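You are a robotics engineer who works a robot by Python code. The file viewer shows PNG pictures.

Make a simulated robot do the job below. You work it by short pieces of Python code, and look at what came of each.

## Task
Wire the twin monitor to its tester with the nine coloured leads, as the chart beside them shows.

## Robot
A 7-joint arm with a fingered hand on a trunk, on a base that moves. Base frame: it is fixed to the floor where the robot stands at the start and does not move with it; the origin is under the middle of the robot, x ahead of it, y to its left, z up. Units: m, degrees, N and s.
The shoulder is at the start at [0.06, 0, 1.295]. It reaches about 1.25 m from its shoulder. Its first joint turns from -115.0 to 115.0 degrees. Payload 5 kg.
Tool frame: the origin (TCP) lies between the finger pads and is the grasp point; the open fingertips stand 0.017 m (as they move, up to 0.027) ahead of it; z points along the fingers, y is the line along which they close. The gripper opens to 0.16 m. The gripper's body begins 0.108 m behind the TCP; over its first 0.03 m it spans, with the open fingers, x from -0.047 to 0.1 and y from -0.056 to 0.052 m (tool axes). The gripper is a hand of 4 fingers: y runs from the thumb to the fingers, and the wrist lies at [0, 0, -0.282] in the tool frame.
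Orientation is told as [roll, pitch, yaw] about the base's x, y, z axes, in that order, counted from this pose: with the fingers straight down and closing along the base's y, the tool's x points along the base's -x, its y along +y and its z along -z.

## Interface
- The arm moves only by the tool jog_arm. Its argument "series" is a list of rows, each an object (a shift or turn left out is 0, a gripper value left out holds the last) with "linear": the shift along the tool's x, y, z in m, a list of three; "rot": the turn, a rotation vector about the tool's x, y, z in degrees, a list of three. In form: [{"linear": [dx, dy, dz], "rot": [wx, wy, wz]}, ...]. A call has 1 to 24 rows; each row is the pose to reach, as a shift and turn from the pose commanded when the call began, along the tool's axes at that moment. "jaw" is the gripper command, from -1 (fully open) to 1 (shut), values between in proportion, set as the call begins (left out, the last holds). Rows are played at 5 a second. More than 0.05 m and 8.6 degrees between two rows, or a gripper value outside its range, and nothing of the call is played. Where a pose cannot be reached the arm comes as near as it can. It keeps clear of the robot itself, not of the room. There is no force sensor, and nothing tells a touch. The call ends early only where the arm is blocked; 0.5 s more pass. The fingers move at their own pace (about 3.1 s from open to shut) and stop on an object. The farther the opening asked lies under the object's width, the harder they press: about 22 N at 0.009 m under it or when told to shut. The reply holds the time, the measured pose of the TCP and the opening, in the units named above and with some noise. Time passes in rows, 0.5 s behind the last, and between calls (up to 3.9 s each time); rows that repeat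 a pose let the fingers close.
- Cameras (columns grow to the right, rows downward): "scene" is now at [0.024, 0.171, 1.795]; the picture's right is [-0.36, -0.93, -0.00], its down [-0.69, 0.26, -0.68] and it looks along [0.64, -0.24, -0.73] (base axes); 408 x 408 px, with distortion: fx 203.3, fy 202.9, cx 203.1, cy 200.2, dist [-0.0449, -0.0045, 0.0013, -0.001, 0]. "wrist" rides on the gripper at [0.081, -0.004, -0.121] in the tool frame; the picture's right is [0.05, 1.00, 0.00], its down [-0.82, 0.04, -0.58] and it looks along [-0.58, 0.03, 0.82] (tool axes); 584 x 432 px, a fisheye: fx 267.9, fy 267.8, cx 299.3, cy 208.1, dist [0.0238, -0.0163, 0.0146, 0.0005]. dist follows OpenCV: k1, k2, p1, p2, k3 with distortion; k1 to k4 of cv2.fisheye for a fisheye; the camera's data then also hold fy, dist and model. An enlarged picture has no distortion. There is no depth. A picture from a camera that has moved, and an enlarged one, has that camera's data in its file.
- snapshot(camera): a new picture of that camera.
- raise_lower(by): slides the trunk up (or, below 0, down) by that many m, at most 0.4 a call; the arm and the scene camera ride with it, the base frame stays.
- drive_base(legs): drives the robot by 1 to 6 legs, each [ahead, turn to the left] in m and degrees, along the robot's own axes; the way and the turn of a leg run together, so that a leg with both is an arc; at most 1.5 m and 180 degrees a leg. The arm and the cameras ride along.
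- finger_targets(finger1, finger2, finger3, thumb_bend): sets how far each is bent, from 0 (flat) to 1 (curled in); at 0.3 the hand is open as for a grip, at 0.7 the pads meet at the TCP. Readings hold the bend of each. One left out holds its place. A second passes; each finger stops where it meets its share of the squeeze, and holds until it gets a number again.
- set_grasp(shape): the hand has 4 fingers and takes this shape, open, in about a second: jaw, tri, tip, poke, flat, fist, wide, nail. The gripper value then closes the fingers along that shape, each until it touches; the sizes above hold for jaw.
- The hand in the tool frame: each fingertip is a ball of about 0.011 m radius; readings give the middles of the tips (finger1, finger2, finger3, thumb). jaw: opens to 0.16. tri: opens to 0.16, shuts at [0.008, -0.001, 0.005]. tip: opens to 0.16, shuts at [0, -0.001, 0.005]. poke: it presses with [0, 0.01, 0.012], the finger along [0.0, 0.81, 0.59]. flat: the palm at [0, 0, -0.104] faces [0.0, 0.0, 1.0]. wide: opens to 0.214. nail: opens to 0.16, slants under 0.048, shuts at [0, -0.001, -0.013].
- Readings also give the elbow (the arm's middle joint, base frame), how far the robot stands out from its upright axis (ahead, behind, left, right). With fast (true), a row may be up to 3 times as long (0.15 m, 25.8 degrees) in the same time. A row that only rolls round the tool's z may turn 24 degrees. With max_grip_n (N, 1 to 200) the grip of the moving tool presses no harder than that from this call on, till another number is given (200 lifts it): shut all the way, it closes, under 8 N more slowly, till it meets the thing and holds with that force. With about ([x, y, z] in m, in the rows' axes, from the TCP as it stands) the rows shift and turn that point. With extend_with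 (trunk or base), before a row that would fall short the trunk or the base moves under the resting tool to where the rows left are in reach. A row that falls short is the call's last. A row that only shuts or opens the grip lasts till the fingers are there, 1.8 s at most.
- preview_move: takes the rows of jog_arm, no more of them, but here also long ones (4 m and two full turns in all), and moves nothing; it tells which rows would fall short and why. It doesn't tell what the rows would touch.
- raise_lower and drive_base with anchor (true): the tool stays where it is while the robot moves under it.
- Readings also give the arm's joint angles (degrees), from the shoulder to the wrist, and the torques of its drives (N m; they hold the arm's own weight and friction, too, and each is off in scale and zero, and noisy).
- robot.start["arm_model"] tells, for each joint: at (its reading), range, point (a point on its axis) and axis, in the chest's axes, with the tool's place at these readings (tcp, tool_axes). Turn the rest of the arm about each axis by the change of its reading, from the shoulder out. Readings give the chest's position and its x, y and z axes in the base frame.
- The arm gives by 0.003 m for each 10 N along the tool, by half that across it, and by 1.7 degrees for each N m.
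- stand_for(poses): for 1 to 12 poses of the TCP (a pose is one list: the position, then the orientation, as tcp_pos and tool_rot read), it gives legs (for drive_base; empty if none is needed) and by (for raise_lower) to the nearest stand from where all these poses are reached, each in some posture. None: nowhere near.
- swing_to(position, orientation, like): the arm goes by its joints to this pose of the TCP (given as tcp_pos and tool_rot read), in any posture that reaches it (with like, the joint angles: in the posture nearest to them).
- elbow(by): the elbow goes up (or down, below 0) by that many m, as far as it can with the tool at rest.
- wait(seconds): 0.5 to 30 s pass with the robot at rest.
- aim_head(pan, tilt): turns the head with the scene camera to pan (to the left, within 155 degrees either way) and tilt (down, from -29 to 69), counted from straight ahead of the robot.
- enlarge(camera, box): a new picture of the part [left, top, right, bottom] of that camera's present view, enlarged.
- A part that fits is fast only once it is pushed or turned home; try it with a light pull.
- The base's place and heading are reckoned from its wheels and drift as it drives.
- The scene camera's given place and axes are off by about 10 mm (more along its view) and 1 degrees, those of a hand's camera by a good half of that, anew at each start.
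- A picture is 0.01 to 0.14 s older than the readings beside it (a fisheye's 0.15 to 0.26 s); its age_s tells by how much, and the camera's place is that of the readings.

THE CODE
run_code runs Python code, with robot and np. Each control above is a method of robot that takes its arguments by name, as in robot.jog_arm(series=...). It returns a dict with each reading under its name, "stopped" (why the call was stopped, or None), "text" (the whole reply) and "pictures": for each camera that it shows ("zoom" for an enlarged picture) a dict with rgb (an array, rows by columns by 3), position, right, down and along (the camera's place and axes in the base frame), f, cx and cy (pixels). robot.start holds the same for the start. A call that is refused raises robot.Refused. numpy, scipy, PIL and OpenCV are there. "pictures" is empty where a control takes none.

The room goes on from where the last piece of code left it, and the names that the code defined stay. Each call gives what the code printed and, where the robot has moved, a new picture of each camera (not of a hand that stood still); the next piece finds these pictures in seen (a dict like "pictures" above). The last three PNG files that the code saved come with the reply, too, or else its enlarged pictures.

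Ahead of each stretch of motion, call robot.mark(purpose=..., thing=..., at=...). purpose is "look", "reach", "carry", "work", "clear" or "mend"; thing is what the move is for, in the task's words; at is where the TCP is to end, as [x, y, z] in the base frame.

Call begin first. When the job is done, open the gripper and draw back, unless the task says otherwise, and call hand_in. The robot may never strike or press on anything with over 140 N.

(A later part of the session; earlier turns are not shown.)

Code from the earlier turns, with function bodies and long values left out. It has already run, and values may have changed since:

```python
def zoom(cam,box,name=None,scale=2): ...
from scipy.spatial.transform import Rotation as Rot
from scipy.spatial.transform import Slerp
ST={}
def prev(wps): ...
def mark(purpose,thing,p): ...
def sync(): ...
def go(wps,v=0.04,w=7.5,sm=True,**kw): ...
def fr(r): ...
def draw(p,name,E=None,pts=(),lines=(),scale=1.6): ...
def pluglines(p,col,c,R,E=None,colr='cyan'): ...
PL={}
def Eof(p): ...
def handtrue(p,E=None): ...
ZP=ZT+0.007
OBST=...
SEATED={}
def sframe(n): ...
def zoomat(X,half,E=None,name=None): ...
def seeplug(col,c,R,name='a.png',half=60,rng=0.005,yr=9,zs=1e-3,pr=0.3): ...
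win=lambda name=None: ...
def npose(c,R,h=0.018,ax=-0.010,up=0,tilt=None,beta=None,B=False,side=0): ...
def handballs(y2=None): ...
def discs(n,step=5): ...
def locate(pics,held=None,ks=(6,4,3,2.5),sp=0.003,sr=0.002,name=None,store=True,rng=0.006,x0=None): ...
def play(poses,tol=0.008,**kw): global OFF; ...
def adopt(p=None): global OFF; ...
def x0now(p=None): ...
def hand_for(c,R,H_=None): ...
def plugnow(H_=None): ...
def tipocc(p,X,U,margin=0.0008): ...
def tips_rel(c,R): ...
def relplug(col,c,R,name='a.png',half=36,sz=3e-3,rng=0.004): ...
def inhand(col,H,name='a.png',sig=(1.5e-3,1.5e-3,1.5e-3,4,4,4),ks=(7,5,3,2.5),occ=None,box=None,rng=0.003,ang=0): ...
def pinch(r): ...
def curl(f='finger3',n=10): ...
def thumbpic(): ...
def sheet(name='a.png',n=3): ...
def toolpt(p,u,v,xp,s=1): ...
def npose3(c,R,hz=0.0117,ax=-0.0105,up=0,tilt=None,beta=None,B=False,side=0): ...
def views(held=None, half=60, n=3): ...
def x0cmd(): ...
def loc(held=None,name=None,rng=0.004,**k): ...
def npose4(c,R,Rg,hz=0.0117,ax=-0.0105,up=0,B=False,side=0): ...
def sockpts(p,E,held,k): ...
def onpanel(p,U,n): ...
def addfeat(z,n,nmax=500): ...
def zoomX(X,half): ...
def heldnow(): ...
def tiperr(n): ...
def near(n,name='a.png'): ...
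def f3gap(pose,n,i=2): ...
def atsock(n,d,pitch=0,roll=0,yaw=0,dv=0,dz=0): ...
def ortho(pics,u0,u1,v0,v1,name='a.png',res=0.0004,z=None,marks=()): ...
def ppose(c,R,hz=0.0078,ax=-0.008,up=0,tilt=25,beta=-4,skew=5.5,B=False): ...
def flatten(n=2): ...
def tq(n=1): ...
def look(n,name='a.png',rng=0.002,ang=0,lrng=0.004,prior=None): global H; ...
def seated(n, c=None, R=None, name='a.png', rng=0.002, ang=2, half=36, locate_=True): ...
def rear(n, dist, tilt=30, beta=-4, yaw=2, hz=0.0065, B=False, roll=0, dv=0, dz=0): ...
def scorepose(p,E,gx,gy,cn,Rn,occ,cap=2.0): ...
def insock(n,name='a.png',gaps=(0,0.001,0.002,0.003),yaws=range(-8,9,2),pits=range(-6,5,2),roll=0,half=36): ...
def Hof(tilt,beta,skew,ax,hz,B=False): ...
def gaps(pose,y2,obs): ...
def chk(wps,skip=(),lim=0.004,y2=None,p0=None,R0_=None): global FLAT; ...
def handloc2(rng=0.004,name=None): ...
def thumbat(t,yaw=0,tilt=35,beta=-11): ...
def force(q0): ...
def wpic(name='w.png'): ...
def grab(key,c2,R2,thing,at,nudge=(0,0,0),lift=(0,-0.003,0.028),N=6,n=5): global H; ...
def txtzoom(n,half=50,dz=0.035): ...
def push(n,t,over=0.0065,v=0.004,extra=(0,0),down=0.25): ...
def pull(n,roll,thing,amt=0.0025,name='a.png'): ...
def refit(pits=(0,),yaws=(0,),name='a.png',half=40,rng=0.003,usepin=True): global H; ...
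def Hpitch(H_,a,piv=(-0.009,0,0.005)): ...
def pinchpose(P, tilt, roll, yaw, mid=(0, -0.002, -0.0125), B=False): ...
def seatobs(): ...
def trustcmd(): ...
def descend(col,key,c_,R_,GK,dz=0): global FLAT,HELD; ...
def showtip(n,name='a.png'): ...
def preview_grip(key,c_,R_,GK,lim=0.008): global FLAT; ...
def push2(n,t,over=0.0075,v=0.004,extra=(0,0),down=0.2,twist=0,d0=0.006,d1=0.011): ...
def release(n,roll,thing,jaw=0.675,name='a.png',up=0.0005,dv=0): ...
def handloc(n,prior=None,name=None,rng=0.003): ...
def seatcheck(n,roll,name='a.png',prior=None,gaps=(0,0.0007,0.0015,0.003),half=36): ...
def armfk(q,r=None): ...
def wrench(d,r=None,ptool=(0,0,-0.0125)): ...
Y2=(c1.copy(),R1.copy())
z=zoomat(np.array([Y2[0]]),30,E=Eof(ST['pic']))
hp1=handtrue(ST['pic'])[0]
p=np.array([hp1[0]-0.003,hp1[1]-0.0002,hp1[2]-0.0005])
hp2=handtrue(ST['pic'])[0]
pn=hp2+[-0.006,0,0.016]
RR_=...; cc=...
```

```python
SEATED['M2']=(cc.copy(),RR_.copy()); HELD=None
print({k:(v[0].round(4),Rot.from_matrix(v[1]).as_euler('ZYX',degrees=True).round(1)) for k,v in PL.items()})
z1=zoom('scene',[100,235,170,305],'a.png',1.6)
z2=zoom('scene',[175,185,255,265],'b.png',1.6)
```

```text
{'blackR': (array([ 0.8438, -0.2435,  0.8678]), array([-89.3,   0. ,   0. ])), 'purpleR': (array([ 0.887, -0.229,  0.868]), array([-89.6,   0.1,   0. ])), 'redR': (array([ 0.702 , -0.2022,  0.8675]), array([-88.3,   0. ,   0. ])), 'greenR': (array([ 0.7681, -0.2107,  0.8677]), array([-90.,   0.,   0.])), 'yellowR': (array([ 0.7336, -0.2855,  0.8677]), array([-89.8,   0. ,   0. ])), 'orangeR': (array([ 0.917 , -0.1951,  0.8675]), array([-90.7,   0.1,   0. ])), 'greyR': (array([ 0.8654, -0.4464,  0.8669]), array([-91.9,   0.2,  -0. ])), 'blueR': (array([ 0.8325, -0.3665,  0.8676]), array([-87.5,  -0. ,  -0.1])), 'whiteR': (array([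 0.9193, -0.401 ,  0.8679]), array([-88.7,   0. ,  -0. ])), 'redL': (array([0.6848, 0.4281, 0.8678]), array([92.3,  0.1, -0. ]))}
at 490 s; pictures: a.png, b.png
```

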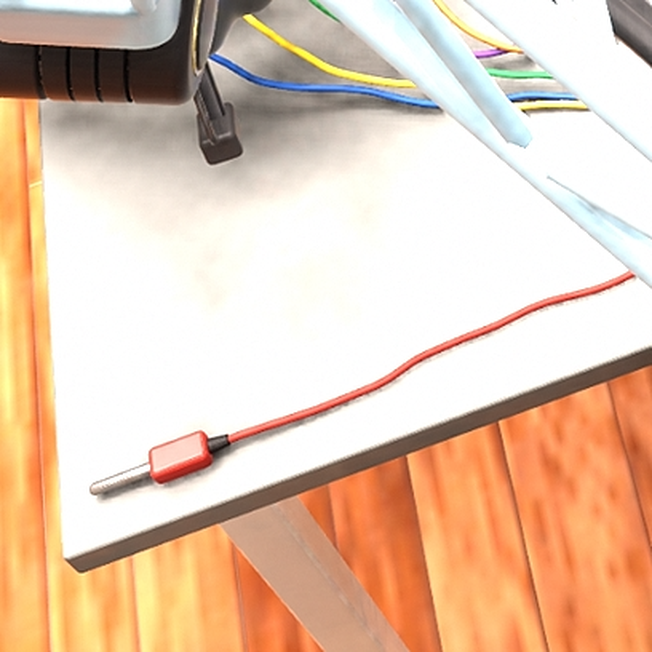

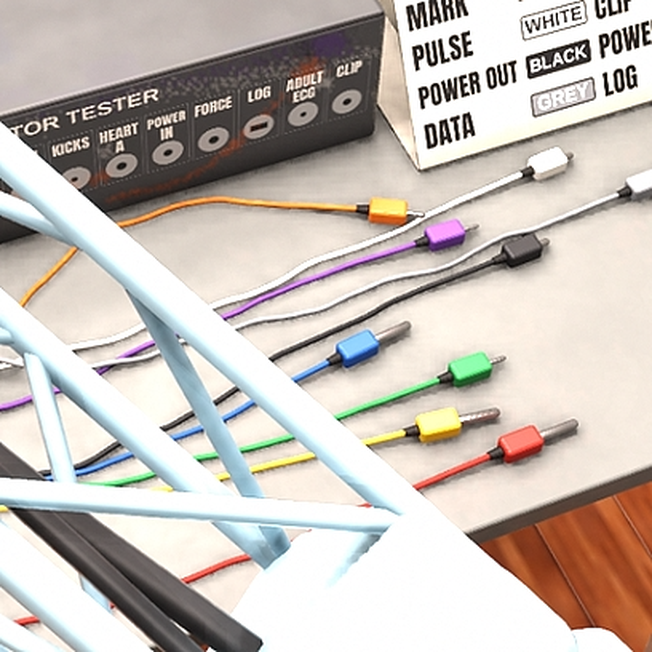

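```python
adopt()
c,R=PL['redL']; GK=dict(hz=0.007,ax=-0.011,tilt=24,beta=-3,skew=0)
preview_grip('redL',c,R,GK)
hv=ppose(c,R,up=0.03,**GK); p0=ST['cp']; Rc=ST['cR']
sl=Slerp([0,1],Rot.from_matrix([Rc,hv[1]]))
W=[(p0+[-0.035,0,0.018],sl(0.06).as_matrix()),(np.array([0.80,0.40,0.955]),sl(0.55).as_matrix()),(hv[0]+[0.01,0,0.018],hv[1]),hv,hv,hv]
print(prev(W)); chk(W,y2=0.0235,lim=0.01)
```

```text
{'hz': 0.007, 'ax': -0.011, 'tilt': 24, 'beta': -3, 'skew': 0} ['table-th.0 1.3']
    table {'th': 1.3, 'f1': 59.3, 'f2': 2.6, 'f3': 79.0, 'cam': 61.8}
every row is in reach
fingertips at the last pose, as now bent (base frame): [[0.616, 0.285, 0.902], [0.726, 0.303, 0.906], [0.623, 0.339, 0.926], [0.764, 0.298, 0.906]]
near: {} of 54
at 490 s; pictures: scene, wrist
```

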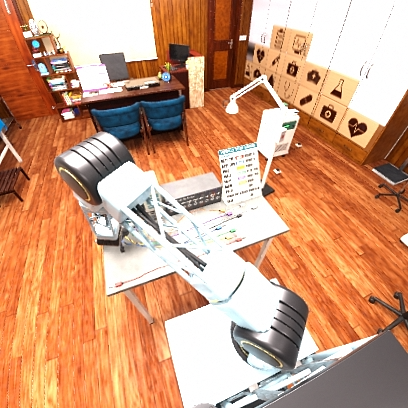

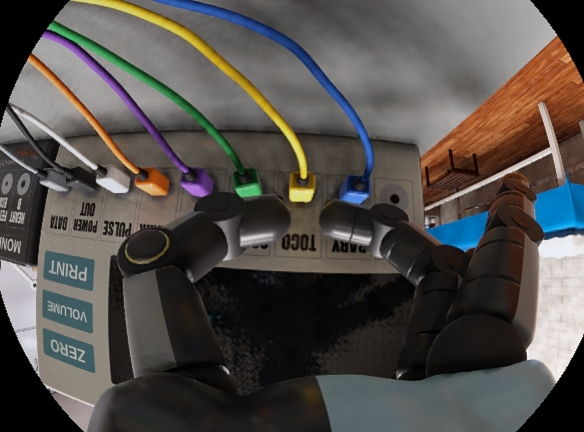

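```python
mark('reach','red lead, monitor end',ppose(c,R,**GK)[0])
go(W,v=0.03,jaw=0.675); fr(ST['r']); print(ST['r']['joint angles'])
trustcmd(); c,R=seeplug('red',c,R,zs=3e-3)
```

```text
t 494.2 pos [0.6842 0.4201 0.8945] err mm [ 0.8 -2.   1. ] deg [-0.01 -0.08 -0.13] stopped None
t 494.2 [0.01, 0.69, 0.01, 0.53] [[29.9, 125.6, -14.8], [0.3, 23.0, -11.1], [-30.0, 124.7, -14.7], [-0.4, -25.6, -13.8]] 0.0237
[-10.2, 53.1, 28.3, 120.6, -164.9, -2.8, 7.9]
red c [0.6806 0.4329 0.8662] ypr [91.08 -0.04  0.03] dx [ 1.92  0.12 -1.57  0.07 -0.13 -1.24] sd [0.39 0.06 0.3  0.27 0.26 0.18] med 0.24 inl 0.94 n 226
at 494 s; pictures: scene, wrist, a.png
```

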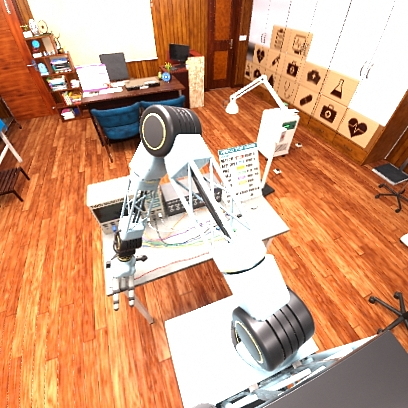

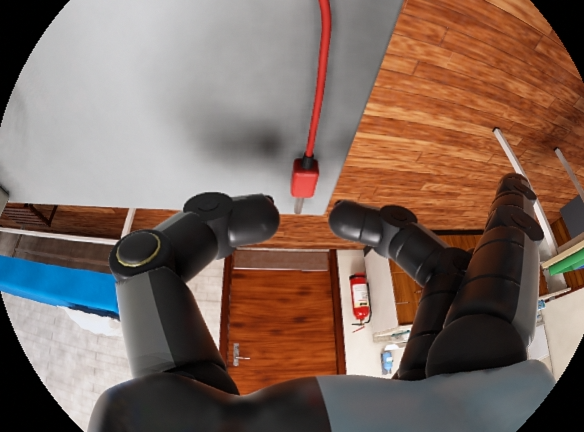

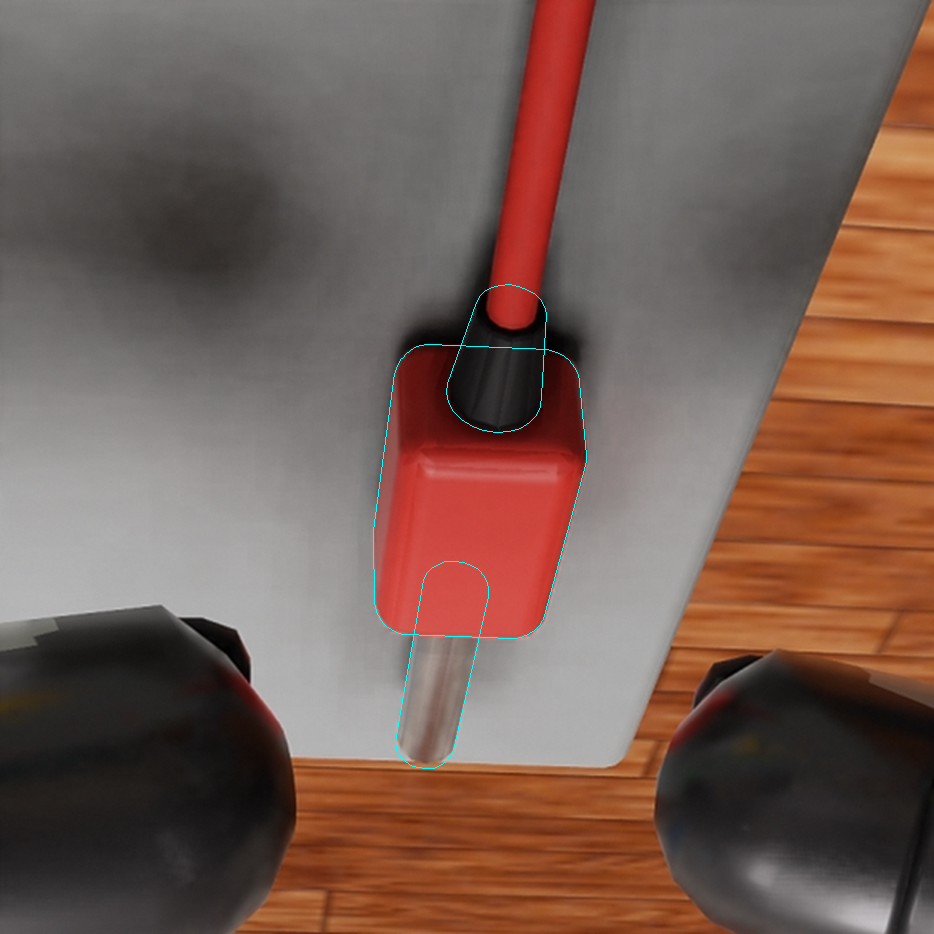

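```python
adopt(); g=ppose(c,R,**GK); print(prev([(g[0]+[0,0,0.012],g[1]),g]))
c2,R2,m=descend('red','redL',c,R,GK); print(ST['r']['joint angles'])
```

```text
every row is in reach
fingertips at the last pose, as now bent (base frame): [[0.612, 0.293, 0.87], [0.717, 0.309, 0.874], [0.62, 0.347, 0.895], [0.766, 0.302, 0.874]]
t 495.5 pos [0.6788 0.4263 0.8618] err mm [-0.2 -0.6 -0.1] deg [-0.23 -0.03  0.23] stopped None
red c [0.684  0.4306 0.868 ] ypr [90.9  -0.03 -0.1 ] dx [-2.83 -0.09  1.57 -0.13  0.01 -0.17] sd [0.29 0.04 0.17 0.3  0.29 0.12] med 0.32 inl 0.88 n 314
tips in plug: f2 [-12.3  24.6   6.5] th [-11.4 -24.1   6.8] mid [-11.9   0.3   6.6] f1 [-43.8 126.6   3. ]
[-10.9, 56.9, 27.9, 119.7, -164.3, 0.1, 6.9]
at 496 s; pictures: scene, wrist, a.png
```

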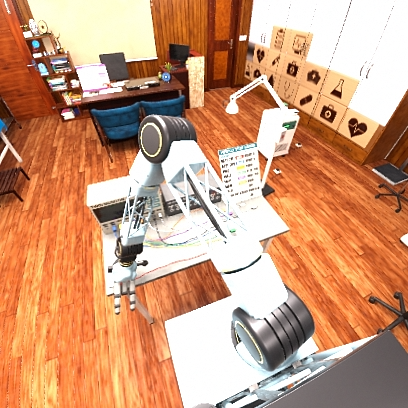

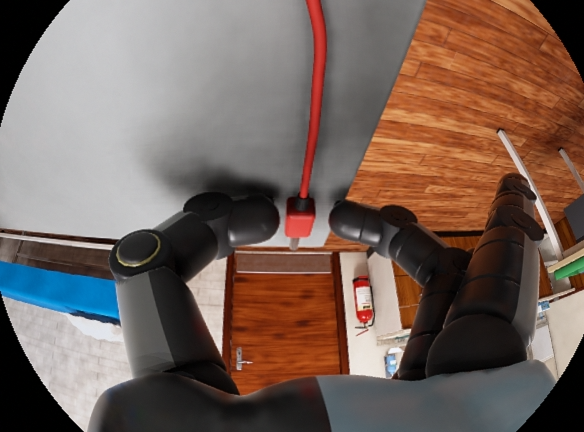

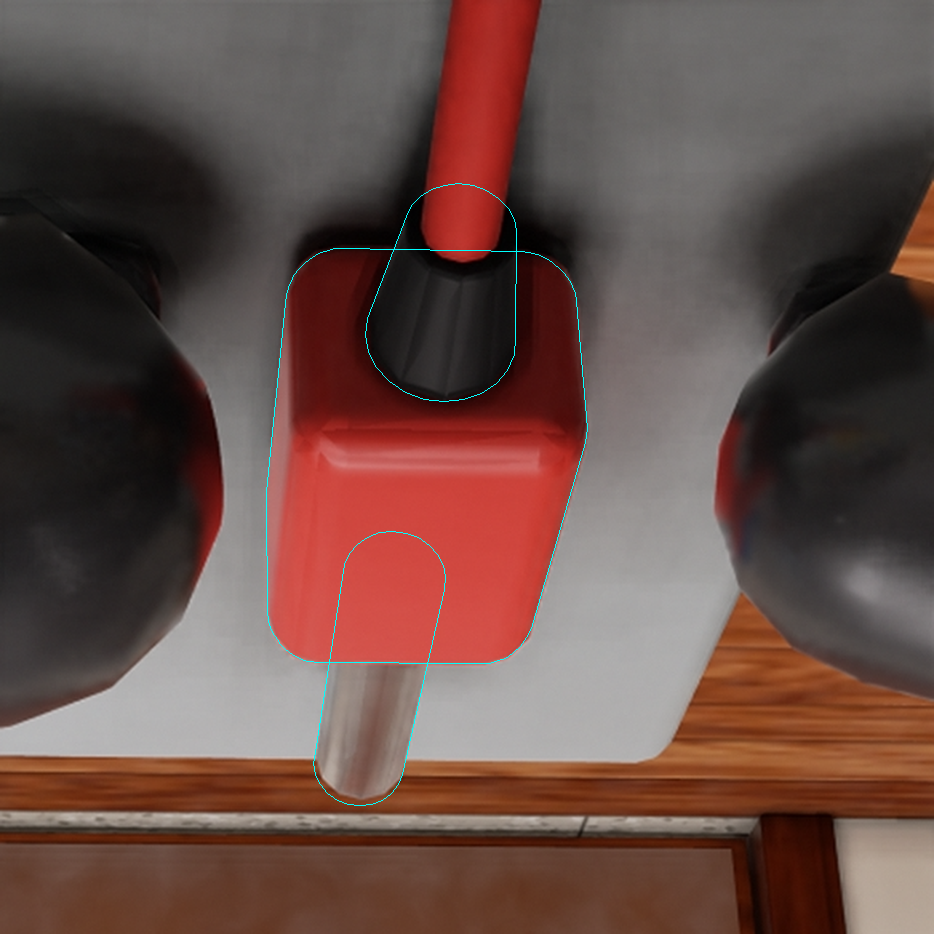

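```python
grab('redL',c2,R2,'red lead, monitor end',sframe('M0')[0]-[0.03,0,0],nudge=(0.0007,-0.0013,0.0002),lift=(0.003,-0.002,0.028))
```

```text
t 497.0 pos [0.6805 0.4269 0.8605] err mm [ 0.2 -0.7 -1.6] deg [-0.19 -0.14  0.25] stopped None
t 497.0 [0.12, 0.73, 0.13, 0.57] [[30.3, 112.0, -4.8], [-0.2, 14.6, -12.6], [-30.2, 111.9, -5.1], [0.1, -20.0, -15.5]] 0.0127
t 498.0 pos [0.683  0.4254 0.8908] err mm [-0.3 -0.2  0.8] deg [-0.23  0.01  0.23] stopped None
t 498.0 [0.26, 0.73, 0.27, 0.57] [[29.8, 94.9, 4.0], [-0.2, 14.6, -12.6], [-29.5, 94.2, 4.5], [0.1, -20.0, -15.5]] 0.0128
red c [0.6872 0.4284 0.8978] ypr [91.34 -0.21  1.59] dx [-0.97  0.09  0.5   1.66 -0.17  0.44] sd [0.4  0.05 0.23 0.36 0.29 0.1 ] med 0.40 inl 0.85 n 233
tips in plug [[-10.8, 15.4, 6.4], [-11.5, -19.3, 8.2]] H [-7.36 -1.11 -2.87] tilt 23.6 change mm [-0.62 -0.26  1.05] deg [ 1.66 -0.17  0.44]
at 498 s; pictures: scene, wrist, a.png
```

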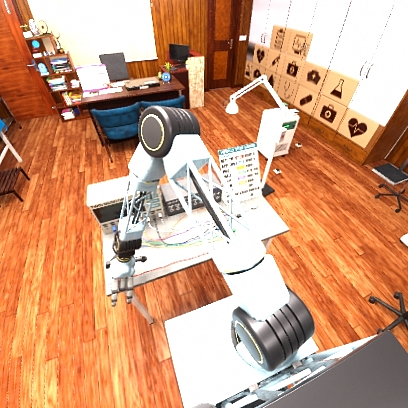

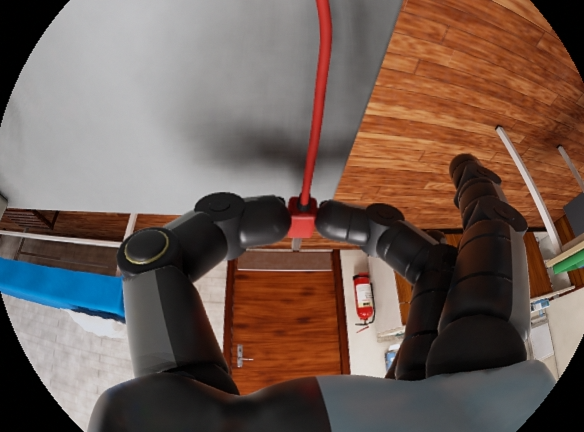

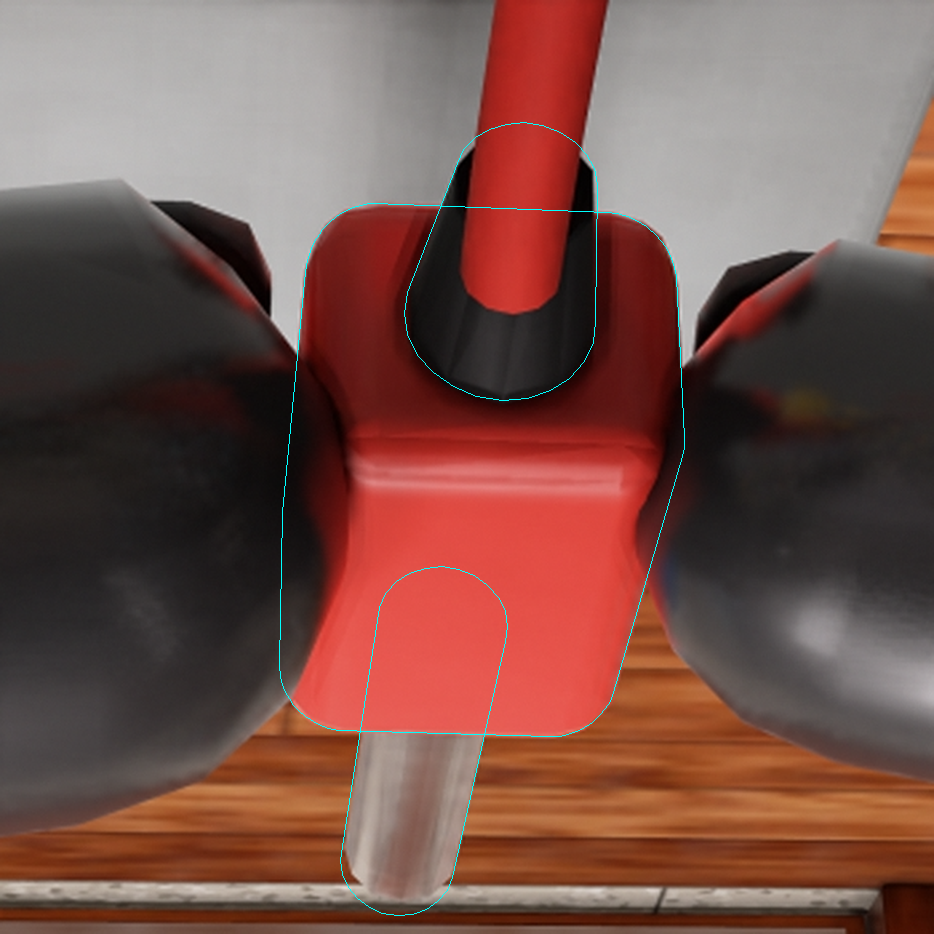

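```python
FLAT=True
obs={k:v for k,v in seatobs().items() if k in('M1','M1tail','M2')}; obs['table']=OBST['table']; obs['monitor']=OBST.get('monitor',OBST['table'])
print(OBST.keys())
for roll in (-10,-15,-20,-25,-30):
    hp=hand_for(*atsock('M0',-0.030,roll=roll)); print(roll,gaps(hp,0.0146,obs))
FLAT=None
adopt(); ROLL=-20
tgt=hand_for(*atsock('M0',0.015,roll=ROLL)); p0=ST['cp']; sl=Slerp([0,1],Rot.from_matrix([ST['cR'],tgt[1]]))
W=[(p0+[0.02,-0.002,0.03],sl(0.1).as_matrix()),(np.array([0.80,0.435,0.935]),sl(0.65).as_matrix()),(tgt[0]+[-0.03,0,0.006],tgt[1]),tgt,tgt,tgt]
print(tgt[0]); print(prev(W)); chk(W,y2=0.0146,lim=0.012)
```

```text
dict_keys(['table', 'monitor', 'tester', 'chart'])
-10 M1 th.0  -1.1 | M1tail th.0   4.9 | M2 th.1  21.7 | table f2.0  44.7 | monitor th.0  13.6
-15 M1 th.0   1.4 | M1tail th.0   7.7 | M2 th.1  25.0 | table f2.0  43.2 | monitor th.0  13.6
-20 M1 th.0   3.8 | M1tail th.0  10.2 | M2 th.1  28.5 | table f2.0  41.8 | monitor th.0  13.6
-25 M1 th.0   6.1 | M1tail th.0  12.6 | M2 th.1  32.0 | table f2.1  38.2 | monitor th.0  13.6
-30 M1 th.0   8.3 | M1tail th.0  14.9 | M2 th.1  35.6 | table f2.1  34.5 | monitor th.0  13.6
[0.9257 0.446  0.9068]
every row is in reach
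fingertips at the last pose, as now bent (base frame): [[0.97, 0.381, 0.859], [0.982, 0.311, 0.91], [1.026, 0.38, 0.881], [0.977, 0.28, 0.924]]
near: {} of 50
at 498 s; pictures: scene, wrist
```

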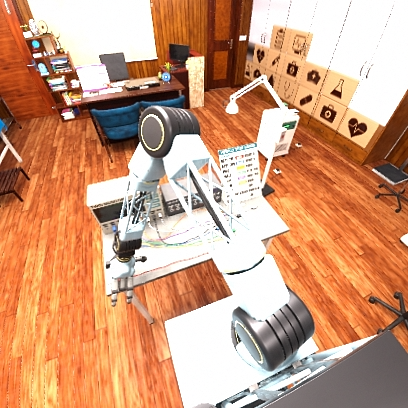

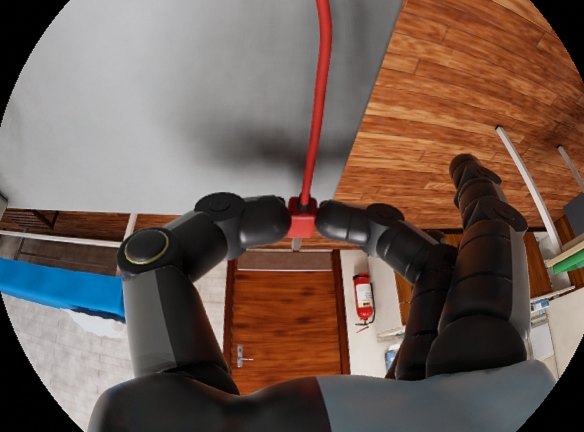

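```python
ROLL=-25
tgt=hand_for(*atsock('M0',0.015,roll=ROLL)); sl=Slerp([0,1],Rot.from_matrix([ST['cR'],tgt[1]]))
W=[(p0+[0.02,-0.002,0.03],sl(0.1).as_matrix()),(np.array([0.80,0.435,0.935]),sl(0.65).as_matrix()),(tgt[0]+[-0.03,0,0.006],tgt[1]),tgt,tgt,tgt]
print(prev(W)[:22])
go(W,v=0.03,jaw=1,max_grip_n=200); fr(ST['r']); flatten(); print(ST['r']['joint angles'])
look('M0',name=None,rng=0); refit(pits=(-3,0,3),yaws=(-1.5,0,1.5),half=45); t=tiperr('M0')
```

```text
every row is in reach

t 502.4 pos [0.9248 0.4457 0.9041] err mm [-0.9  0.2 -2.9] deg [ 0.04  0.29 -0.04] stopped None
t 502.4 [0.26, 0.73, 0.26, 0.58] [[29.8, 94.9, 4.0], [0.9, 14.6, -13.2], [-30.3, 96.3, 4.7], [0.5, -18.4, -14.5]] 0.0109
t 504.3 [0.01, 0.73, 0.0, 0.58] [[30.0, 124.2, -14.8], [0.5, 15.3, -12.1], [-30.4, 125.7, -15.8], [0.5, -18.4, -14.5]] 0.1315
[-80.8, 85.0, -65.4, 81.8, -129.7, -45.9, 102.2]
locate dpos [-2.89  0.46  1.37] drot [ 0.01 -0.02  0.01] med 0.26 inl 0.98 n 1479 ['M0', 'M1', 'txt']
true-cmd [-3.73  0.66 -1.52]
red c [0.9274 0.4477 0.9104] ypr [  0.12   0.11 -24.95] dx [-0.21  0.32 -0.36 -0.04 -0.1  -0.09] sd [0.6  0.07 0.35 0.38 0.47 0.13] med 0.42 inl 0.80 n 221
tips in plug [[-11.0, 15.7, 6.0], [-11.2, -18.0, 7.5]] H [-7.02 -0.79 -2.62] tilt 23.5 change mm [-0.21  0.32 -0.36] deg [-0.04 -0.1  -0.09]
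finger gap 38.5
tip rel. hole mm [-18.92   0.77  -2.09] ypr [ -0.04   0.11 -24.95]
red c [0.9275 0.4477 0.9104] ypr [  0.09   0.15 -24.93] dx [ 0.02 -0.02 -0.53  0.02  0.05 -0.01] sd [0.8  0.1  0.47 0.52 0.63 0.19] med 0.38 inl 0.84 n 174
tilt 23.5
tips in plug: f2 [-11.1  15.8   6.1] th [-11.3 -18.    7.5] mid [-11.2  -1.1   6.8] f1 [-41.6 124.2  -0.9]
tip rel. hole mm [-18.9    0.71  -2.14] ypr [ -0.07   0.15 -24.93]
at 504 s; pictures: scene, wrist, a.png
```

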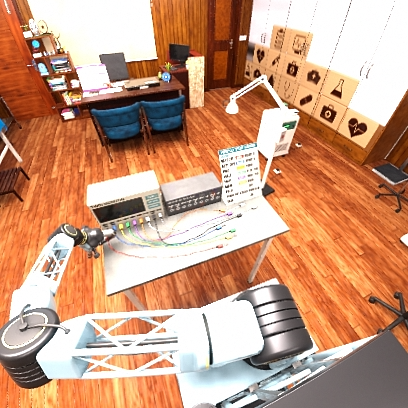

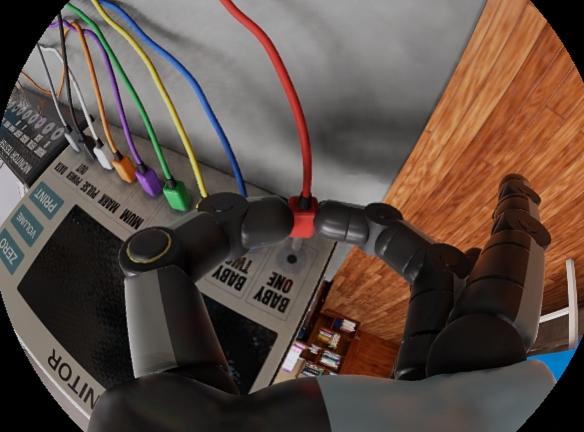

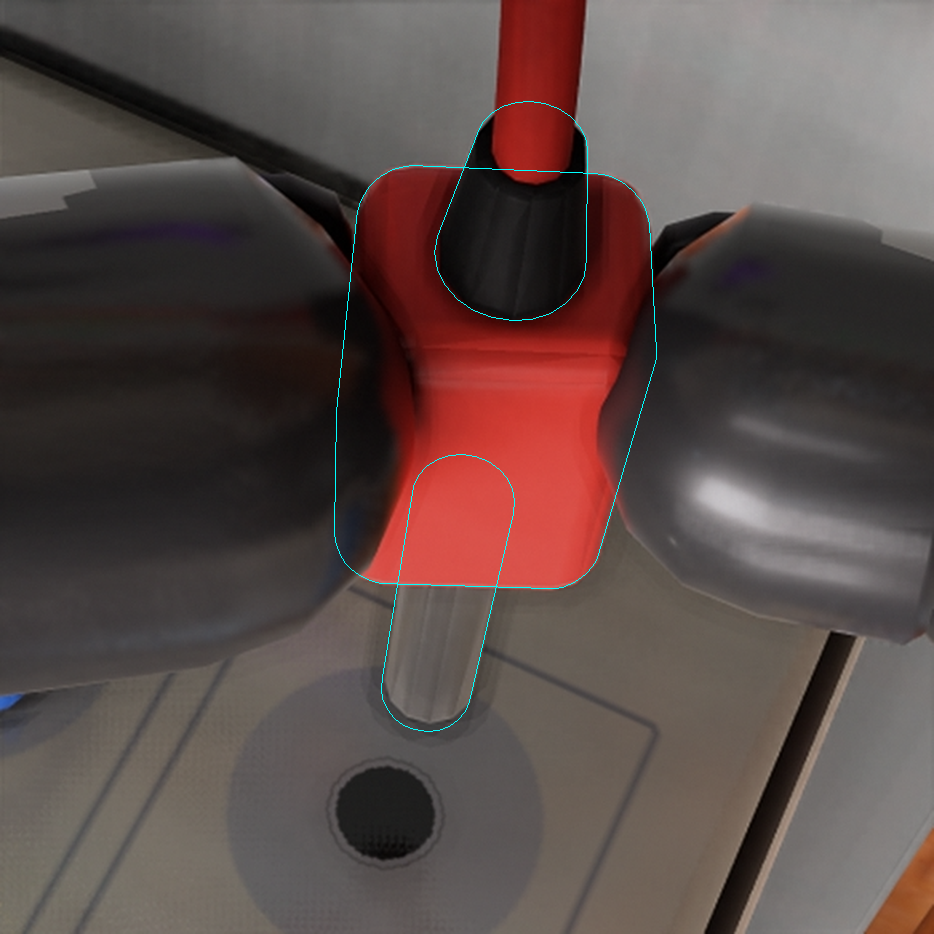

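```python
adopt(); tgt=hand_for(*atsock('M0',0.002,roll=ROLL))
go([(tgt[0],tgt[1],0.009),tgt,tgt],sm=False)
look('M0',name=None,rng=0); refit(pits=(0,),half=45,rng=0.001); t=tiperr('M0'); showtip('M0')
zs=[zoom('scene',b) for b in ([190,190,258,258],[135,195,203,263],[100,190,168,258])]
ortho(zs,0.64,1.01,-0.52,0.2,'b.png',res=0.0005,z=ZP+0.003)
```

```text
t 505.3 pos [0.939  0.4457 0.9094] err mm [0.  0.2 2. ] deg [-0.04  0.11 -0.09] stopped None
locate dpos [-2.14  0.51 -1.35] drot [ 0.06 -0.06  0.06] med 0.22 inl 0.97 n 1640 ['M0', 'M3', 'M4', 'txt']
true-cmd [ 0.87  0.43 -0.7 ]
red c [0.9455 0.4474 0.9116] ypr [  0.2   -0.17 -25.17] dx [ 0.27  0.07 -0.15 -0.2  -0.23 -0.03] sd [0.62 0.08 0.37 0.44 0.51 0.13] med 0.42 inl 0.82 n 222
tips in plug [[-11.3, 15.7, 6.3], [-11.5, -18.1, 7.7]] H [-7.22 -0.76 -2.34] tilt 23.3 change mm [ 0.27  0.07 -0.15] deg [-0.2  -0.23 -0.03]
finger gap 20.7
tip rel. hole mm [-0.86  0.45 -0.74] ypr [  0.04  -0.17 -25.17]
red c [0.9458 0.4473 0.9114] ypr [  0.27  -0.42 -25.28] dx [ 0.32  0.01 -0.21 -0.1  -0.26 -0.05] sd [0.81 0.1  0.49 0.59 0.67 0.18] med 0.45 inl 0.84 n 176
tilt 23.0
tips in plug: f2 [-11.6  15.6   6.6] th [-11.8 -18.1   7.9] mid [-11.7  -1.3   7.3] f1 [-42.4 124.    0.5]
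tip rel. hole mm [-0.54  0.42 -0.74] ypr [  0.1   -0.42 -25.28]
at 505 s; pictures: scene, wrist, a.png, b.png
```

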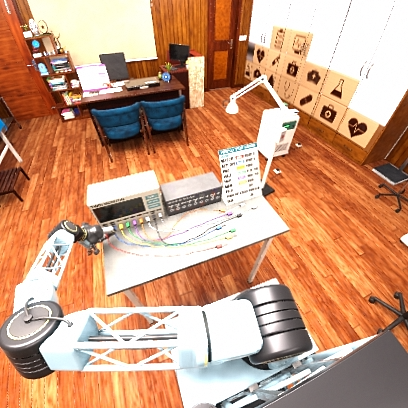

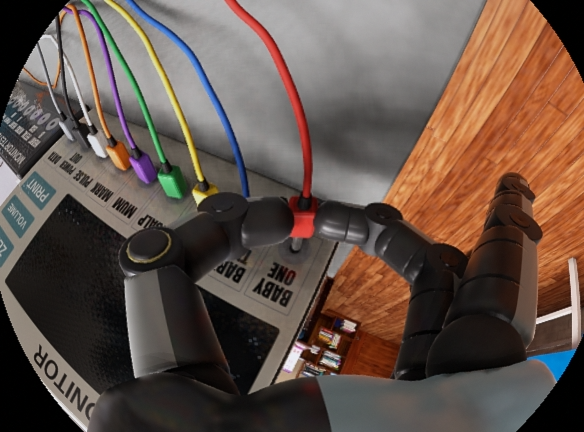

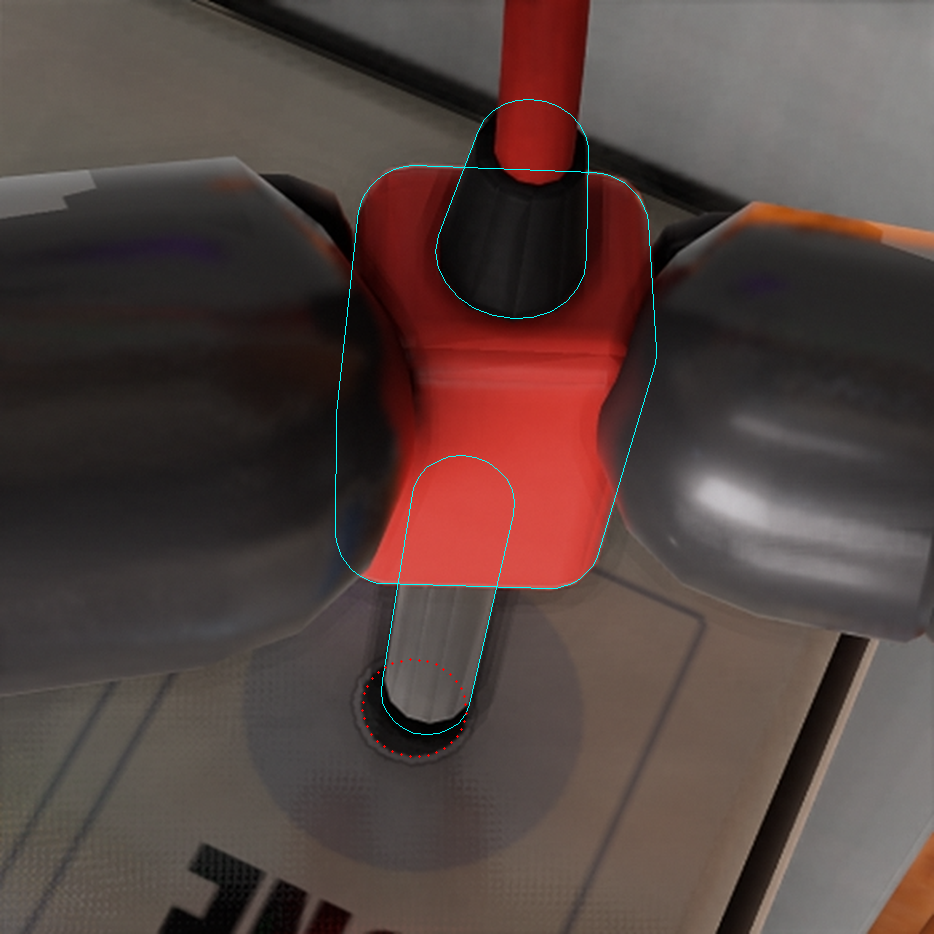

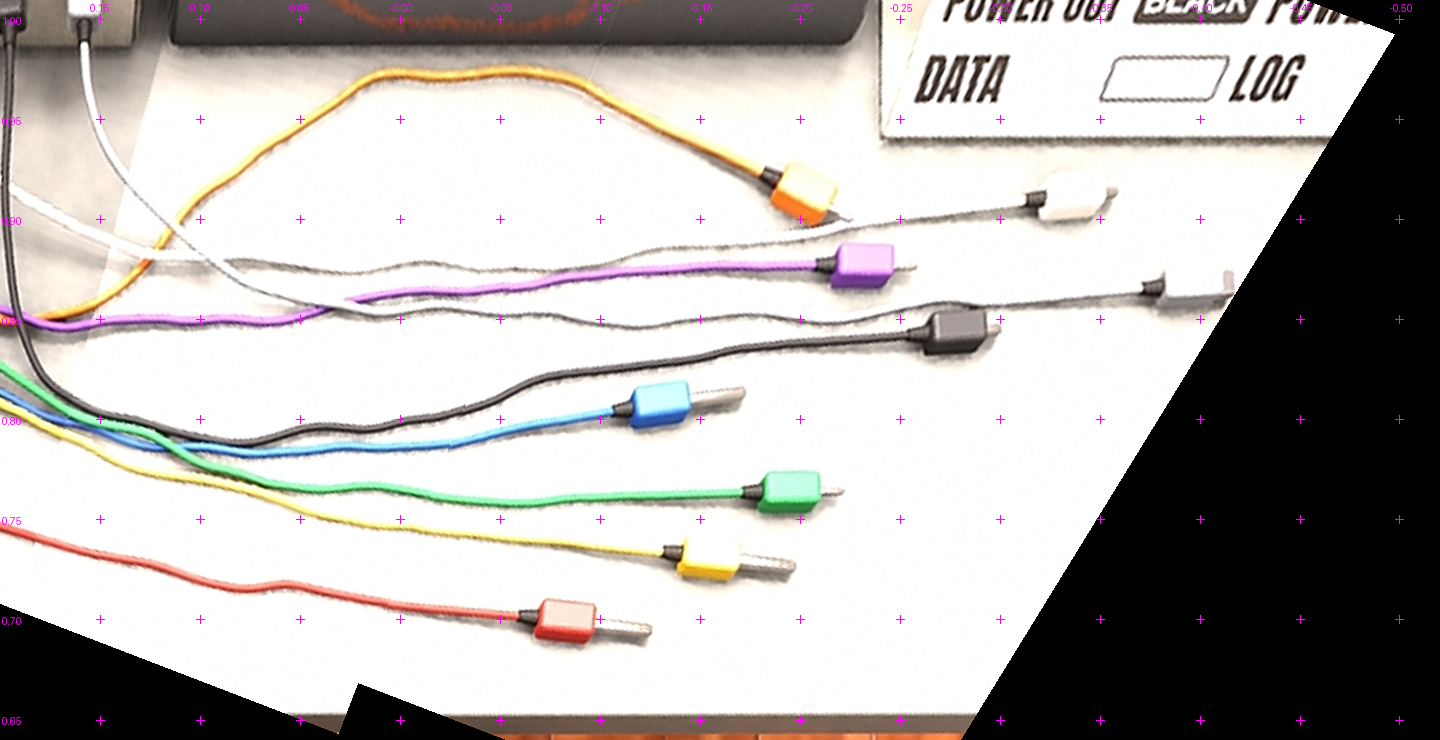

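```python
def feed(n,t,depth,over=0.003,v=0.004,extra=(0,0),down=0.15):
    s,Rs=sframe(n); p0=ST['cp'].copy(); R_=ST['cR'].copy(); a=max(0,min(0.001,-t[0]-0.001))
    p1=p0+Rs@np.array([a,-t[1]+extra[0],-t[2]+extra[1]]); ph=p1+Rs[:,0]*(-t[0]-a+depth)
    p2=ph+Rs[:,0]*over-[0,0,down*over]
    ST['q0']=tq(); ST['h0']=handtrue(ST['pic'])[0]+(ph-p0)
    go([(p1,R_),(ph,R_,v),(p2,R_,v),(p2,R_)],sm=False,tol=0.016); wrench(tq()-ST['q0'])
mark('work','red lead, push into the monitor',hand_for(*atsock('M0',-0.030,roll=ROLL))[0])
feed('M0',t,0.020,over=0.004,extra=(0,-0.0002))
c1,R1=seatcheck('M0',ROLL,prior=ST['h0'],gaps=(0.006,0.008,0.009,0.010,0.011,0.012,0.014))
```

```text
t 507.4 pos [0.9608 0.4464 0.9081] err mm [-2.6  1.3  0.7] deg [ 0.13 -0.12 -0.25] stopped None
F by hand (u,v,z) [ 8.8  1.  -1.8] resid [ 0.5  -0.7   0.82 -0.08 -0.44  0.06 -0.06]
locate dpos [-3.09 -0.53 -0.03] drot [-0.04 -0.05  0.19] med 0.22 inl 0.98 n 1489 ['M0', 'M2', 'M3', 'M4', 'txt']
true-cmd [-2.62  0.64 -0.57]
hand vs prior [ 0.51  0.22 -0.48]
red c [0.9652 0.4474 0.9124] ypr [ -0.57  -0.55 -25.16] dx [ 0.88 -0.21  0.3  -0.17 -1.52 -0.42] sd [0.91 0.23 0.13 0.41 0.7  0.27] med 0.34 inl 0.92 n 132
M0 front face gap 11.11 lat 0.20 0.14 ypr [ -0.7  -0.6 -25.2]
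tips in plug: f2 [-10.3  15.7   5.5] th [-10.  -18.1   6.8] mid [-10.1  -1.2   6.2] f1 [-42.2 123.7  -1. ]
at 508 s; pictures: scene, wrist, a.png
```

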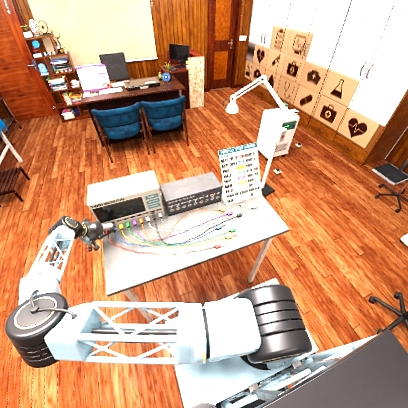

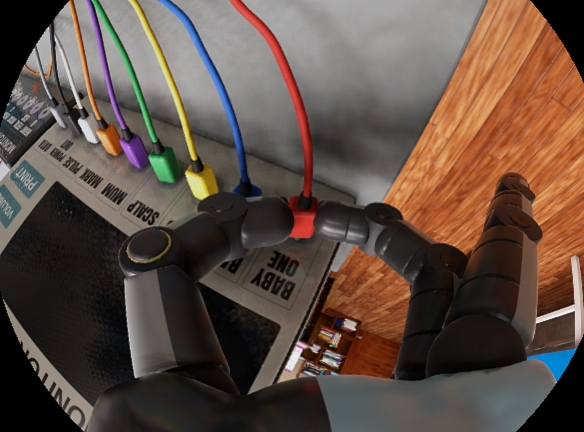

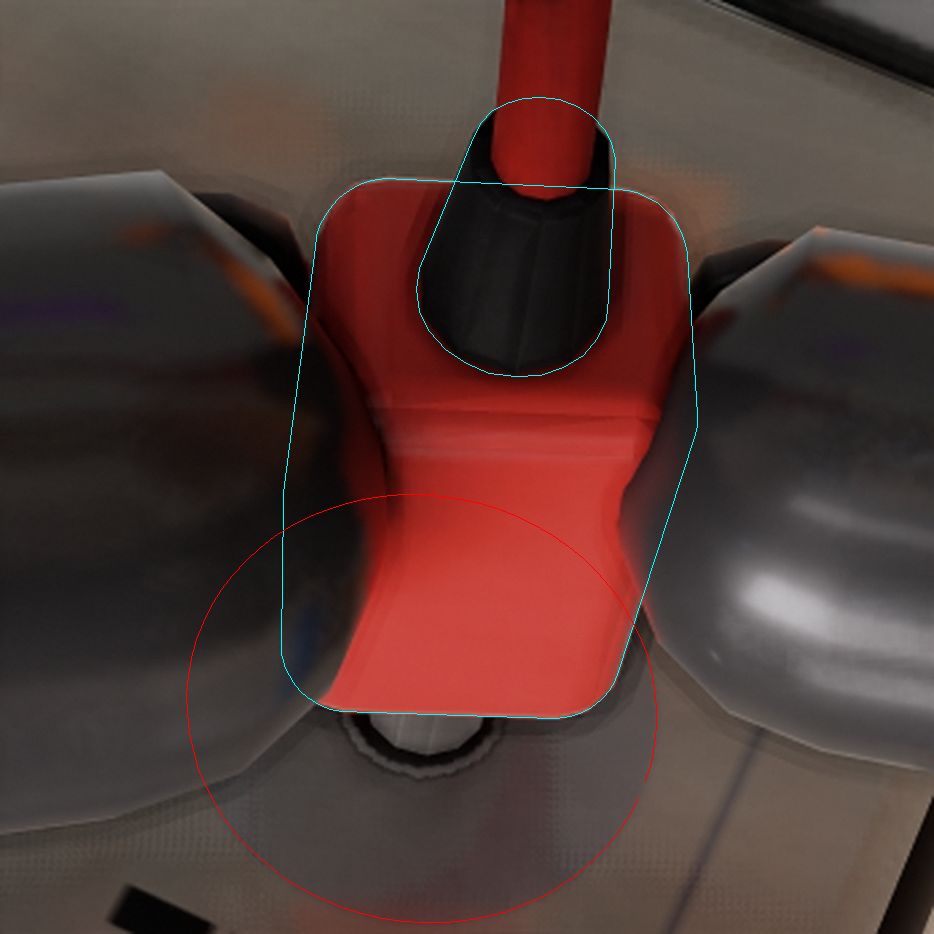

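```python
cf,Rf=atsock('M0',-0.030,roll=ROLL)
FLAT=True
for ax,hz,tilt,ro in ((-16.5,2,25,-25),(-16.5,3,25,-25),(-16.5,3,30,-27),(-17,3,33,-27),(-22,10.5,25,-25)):
    Pp=cf+Rf@np.array([ax,-0.8,hz])/1000; g=pinchpose(Pp,tilt,ro,0,mid=(0,-0.0015,-0.013)); print(ax,hz,tilt,ro,gaps(g,0.0155,obs))
FLAT=None
```

```text
-16.5 2 25 -25 M1 th.0   3.6 | M1tail th.0   8.2 | M2 th.1  29.5 | table f2.1  32.9 | monitor th.0  19.7
-16.5 3 25 -25 M1 th.0   4.4 | M1tail th.0   9.2 | M2 th.1  30.4 | table f2.1  33.8 | monitor th.0  19.7
-16.5 3 30 -27 M1 th.0   5.1 | M1tail th.0   9.8 | M2 th.1  31.5 | table f2.1  32.0 | monitor th.0  19.9
-17 3 33 -27 M1 th.0   5.3 | M1tail th.0   9.6 | M2 th.1  31.4 | table f2.1  31.7 | monitor th.0  20.5
-22 10.5 25 -25 M1 th.0  13.0 | M1tail th.0  16.3 | M2 th.1  38.1 | table f2.1  40.6 | monitor th.0  25.2
at 508 s; pictures: none, as the robot has not moved
```

```python
R1=Rf; c1=np.array([c1[0],cf[1],cf[2]])
adopt(); Pp=c1+Rf@np.array([-16.8,-0.9,3.0])/1000; g=pinchpose(Pp,27,-26,0,mid=(0,-0.0015,-0.013))
mark('reach','red lead, rear of the plug',g[0])
go([(ST['cp'],ST['cR'])]*2+[(g[0],g[1],0.005),g,g],sm=False,jaw=0.76,tol=0.01); fr(ST['r'])
c1,R1=seatcheck('M0',ROLL,prior=g[0],gaps=(0.009,0.010,0.011,0.012,0.013))
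```

```text
t 509.8 pos [0.9583 0.4435 0.9044] err mm [ 3.9 -0.2 -0.1] deg [-0.16  0.06 -0.18] stopped None
t 509.8 [0.05, 0.71, 0.01, 0.56] [[30.0, 118.8, -10.0], [0.0, 19.8, -11.9], [-30.1, 125.1, -14.5], [0.1, -21.8, -14.2]] 0.0187
locate dpos [-4.88  1.29  0.28] drot [-0.05 -0.05 -0.58] med 0.84 inl 0.64 n 1673 ['M0', 'M2', 'M3', 'M4', 'M5', 'txt']
locate dpos [-3.6  -0.58  0.13] drot [ 0.01 -0.   -0.  ] med 0.22 inl 0.99 n 678 ['M0', 'txt']
locate dpos [-3.28 -0.97 -0.02] drot [ 0.07 -0.03  0.09] med 0.28 inl 0.98 n 1674 ['M0', 'M2', 'M3', 'M4', 'txt']
true-cmd [ 3.67 -0.72 -0.16]
hand vs prior [ 3.67 -0.72 -0.16]
red c [0.9664 0.447  0.9119] ypr [  0.11  -1.3  -25.28] dx [ 1.03 -0.16  0.17 -0.28 -1.15 -0.6 ] sd [0.28 0.05 0.07 0.26 0.23 0.11] med 0.21 inl 0.98 n 291
M0 front face gap 9.97 lat -0.05 -0.25 ypr [ -0.1  -1.3 -25.3]
tips in plug: f2 [-13.9  19.5   2.1] th [-14.7 -22.1   4.7] mid [-14.3  -1.3   3.4] f1 [-40.7 118.1 -14.1]
at 510 s; pictures: scene, wrist, a.png
```

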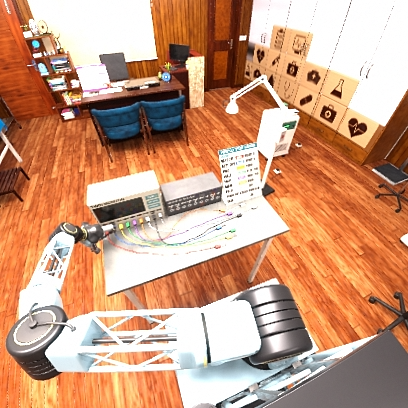

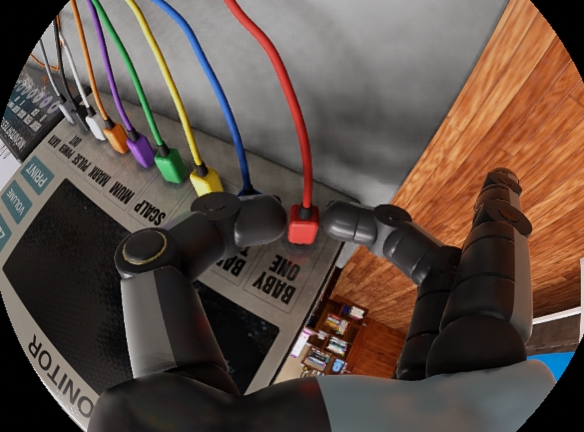

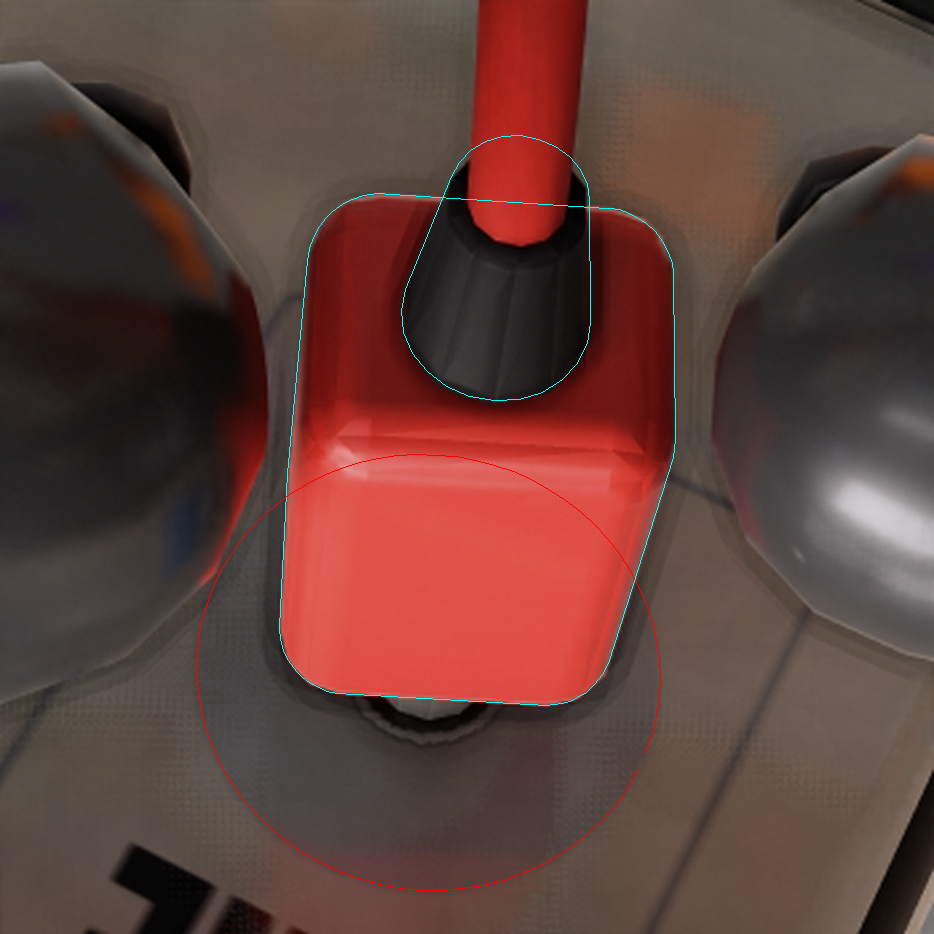

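```python
adopt(); p=ST['cp']+[-0.0028,0.0002,-0.0002]
go([(p,ST['cR'])]*2,sm=False); ST['q0']=tq()
go([(p,ST['cR'])]*3,sm=False,jaw=1,max_grip_n=200); fr(ST['r']); wrench(tq()-ST['q0'])
c1,R1=seatcheck('M0',ROLL,prior=p,gaps=(0.008,0.009,0.010,0.011,0.012))
```

```text
t 510.6 pos [0.9545 0.4428 0.9024] err mm [-0.7 -0.3 -1.7] deg [-0.03 -0.05 -0.04] stopped None
t 512.3 pos [0.9547 0.4428 0.9022] err mm [-0.5 -0.4 -1.9] deg [-0.01 -0.02 -0.04] stopped None
t 512.3 [0.2, 0.73, 0.21, 0.58] [[30.1, 102.7, 1.3], [0.7, 14.5, -11.9], [-28.9, 102.4, 0.7], [0.5, -17.9, -14.9]] 0.0102
F by hand (u,v,z) [-2.5 -0.4  1.7] resid [-0.72  0.71 -0.62  0.41  0.05  0.71  0.04]
locate dpos [-3.29 -0.94  1.1 ] drot [ 0.   -0.08  0.13] med 0.22 inl 0.98 n 1685 ['M0', 'M2', 'M3', 'M4', 'txt']
true-cmd [-0.43 -0.31 -0.65]
hand vs prior [-0.43 -0.31 -0.65]
red c [0.9655 0.4473 0.9127] ypr [ -0.22  -0.05 -26.89] dx [ 1.15 -0.05  0.34 -1.9  -1.21  0.09] sd [0.61 0.15 0.1  0.43 0.39 0.36] med 0.17 inl 0.99 n 135
M0 front face gap 10.84 lat 0.22 0.29 ypr [ -0.4  -0.  -26.9]
tips in plug: f2 [-16.8  14.5   0.2] th [-17.9 -17.9   2.5] mid [-17.3  -1.7   1.4] f1 [-37.3 103.  -23.7]
at 512 s; pictures: scene, wrist, a.png
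```

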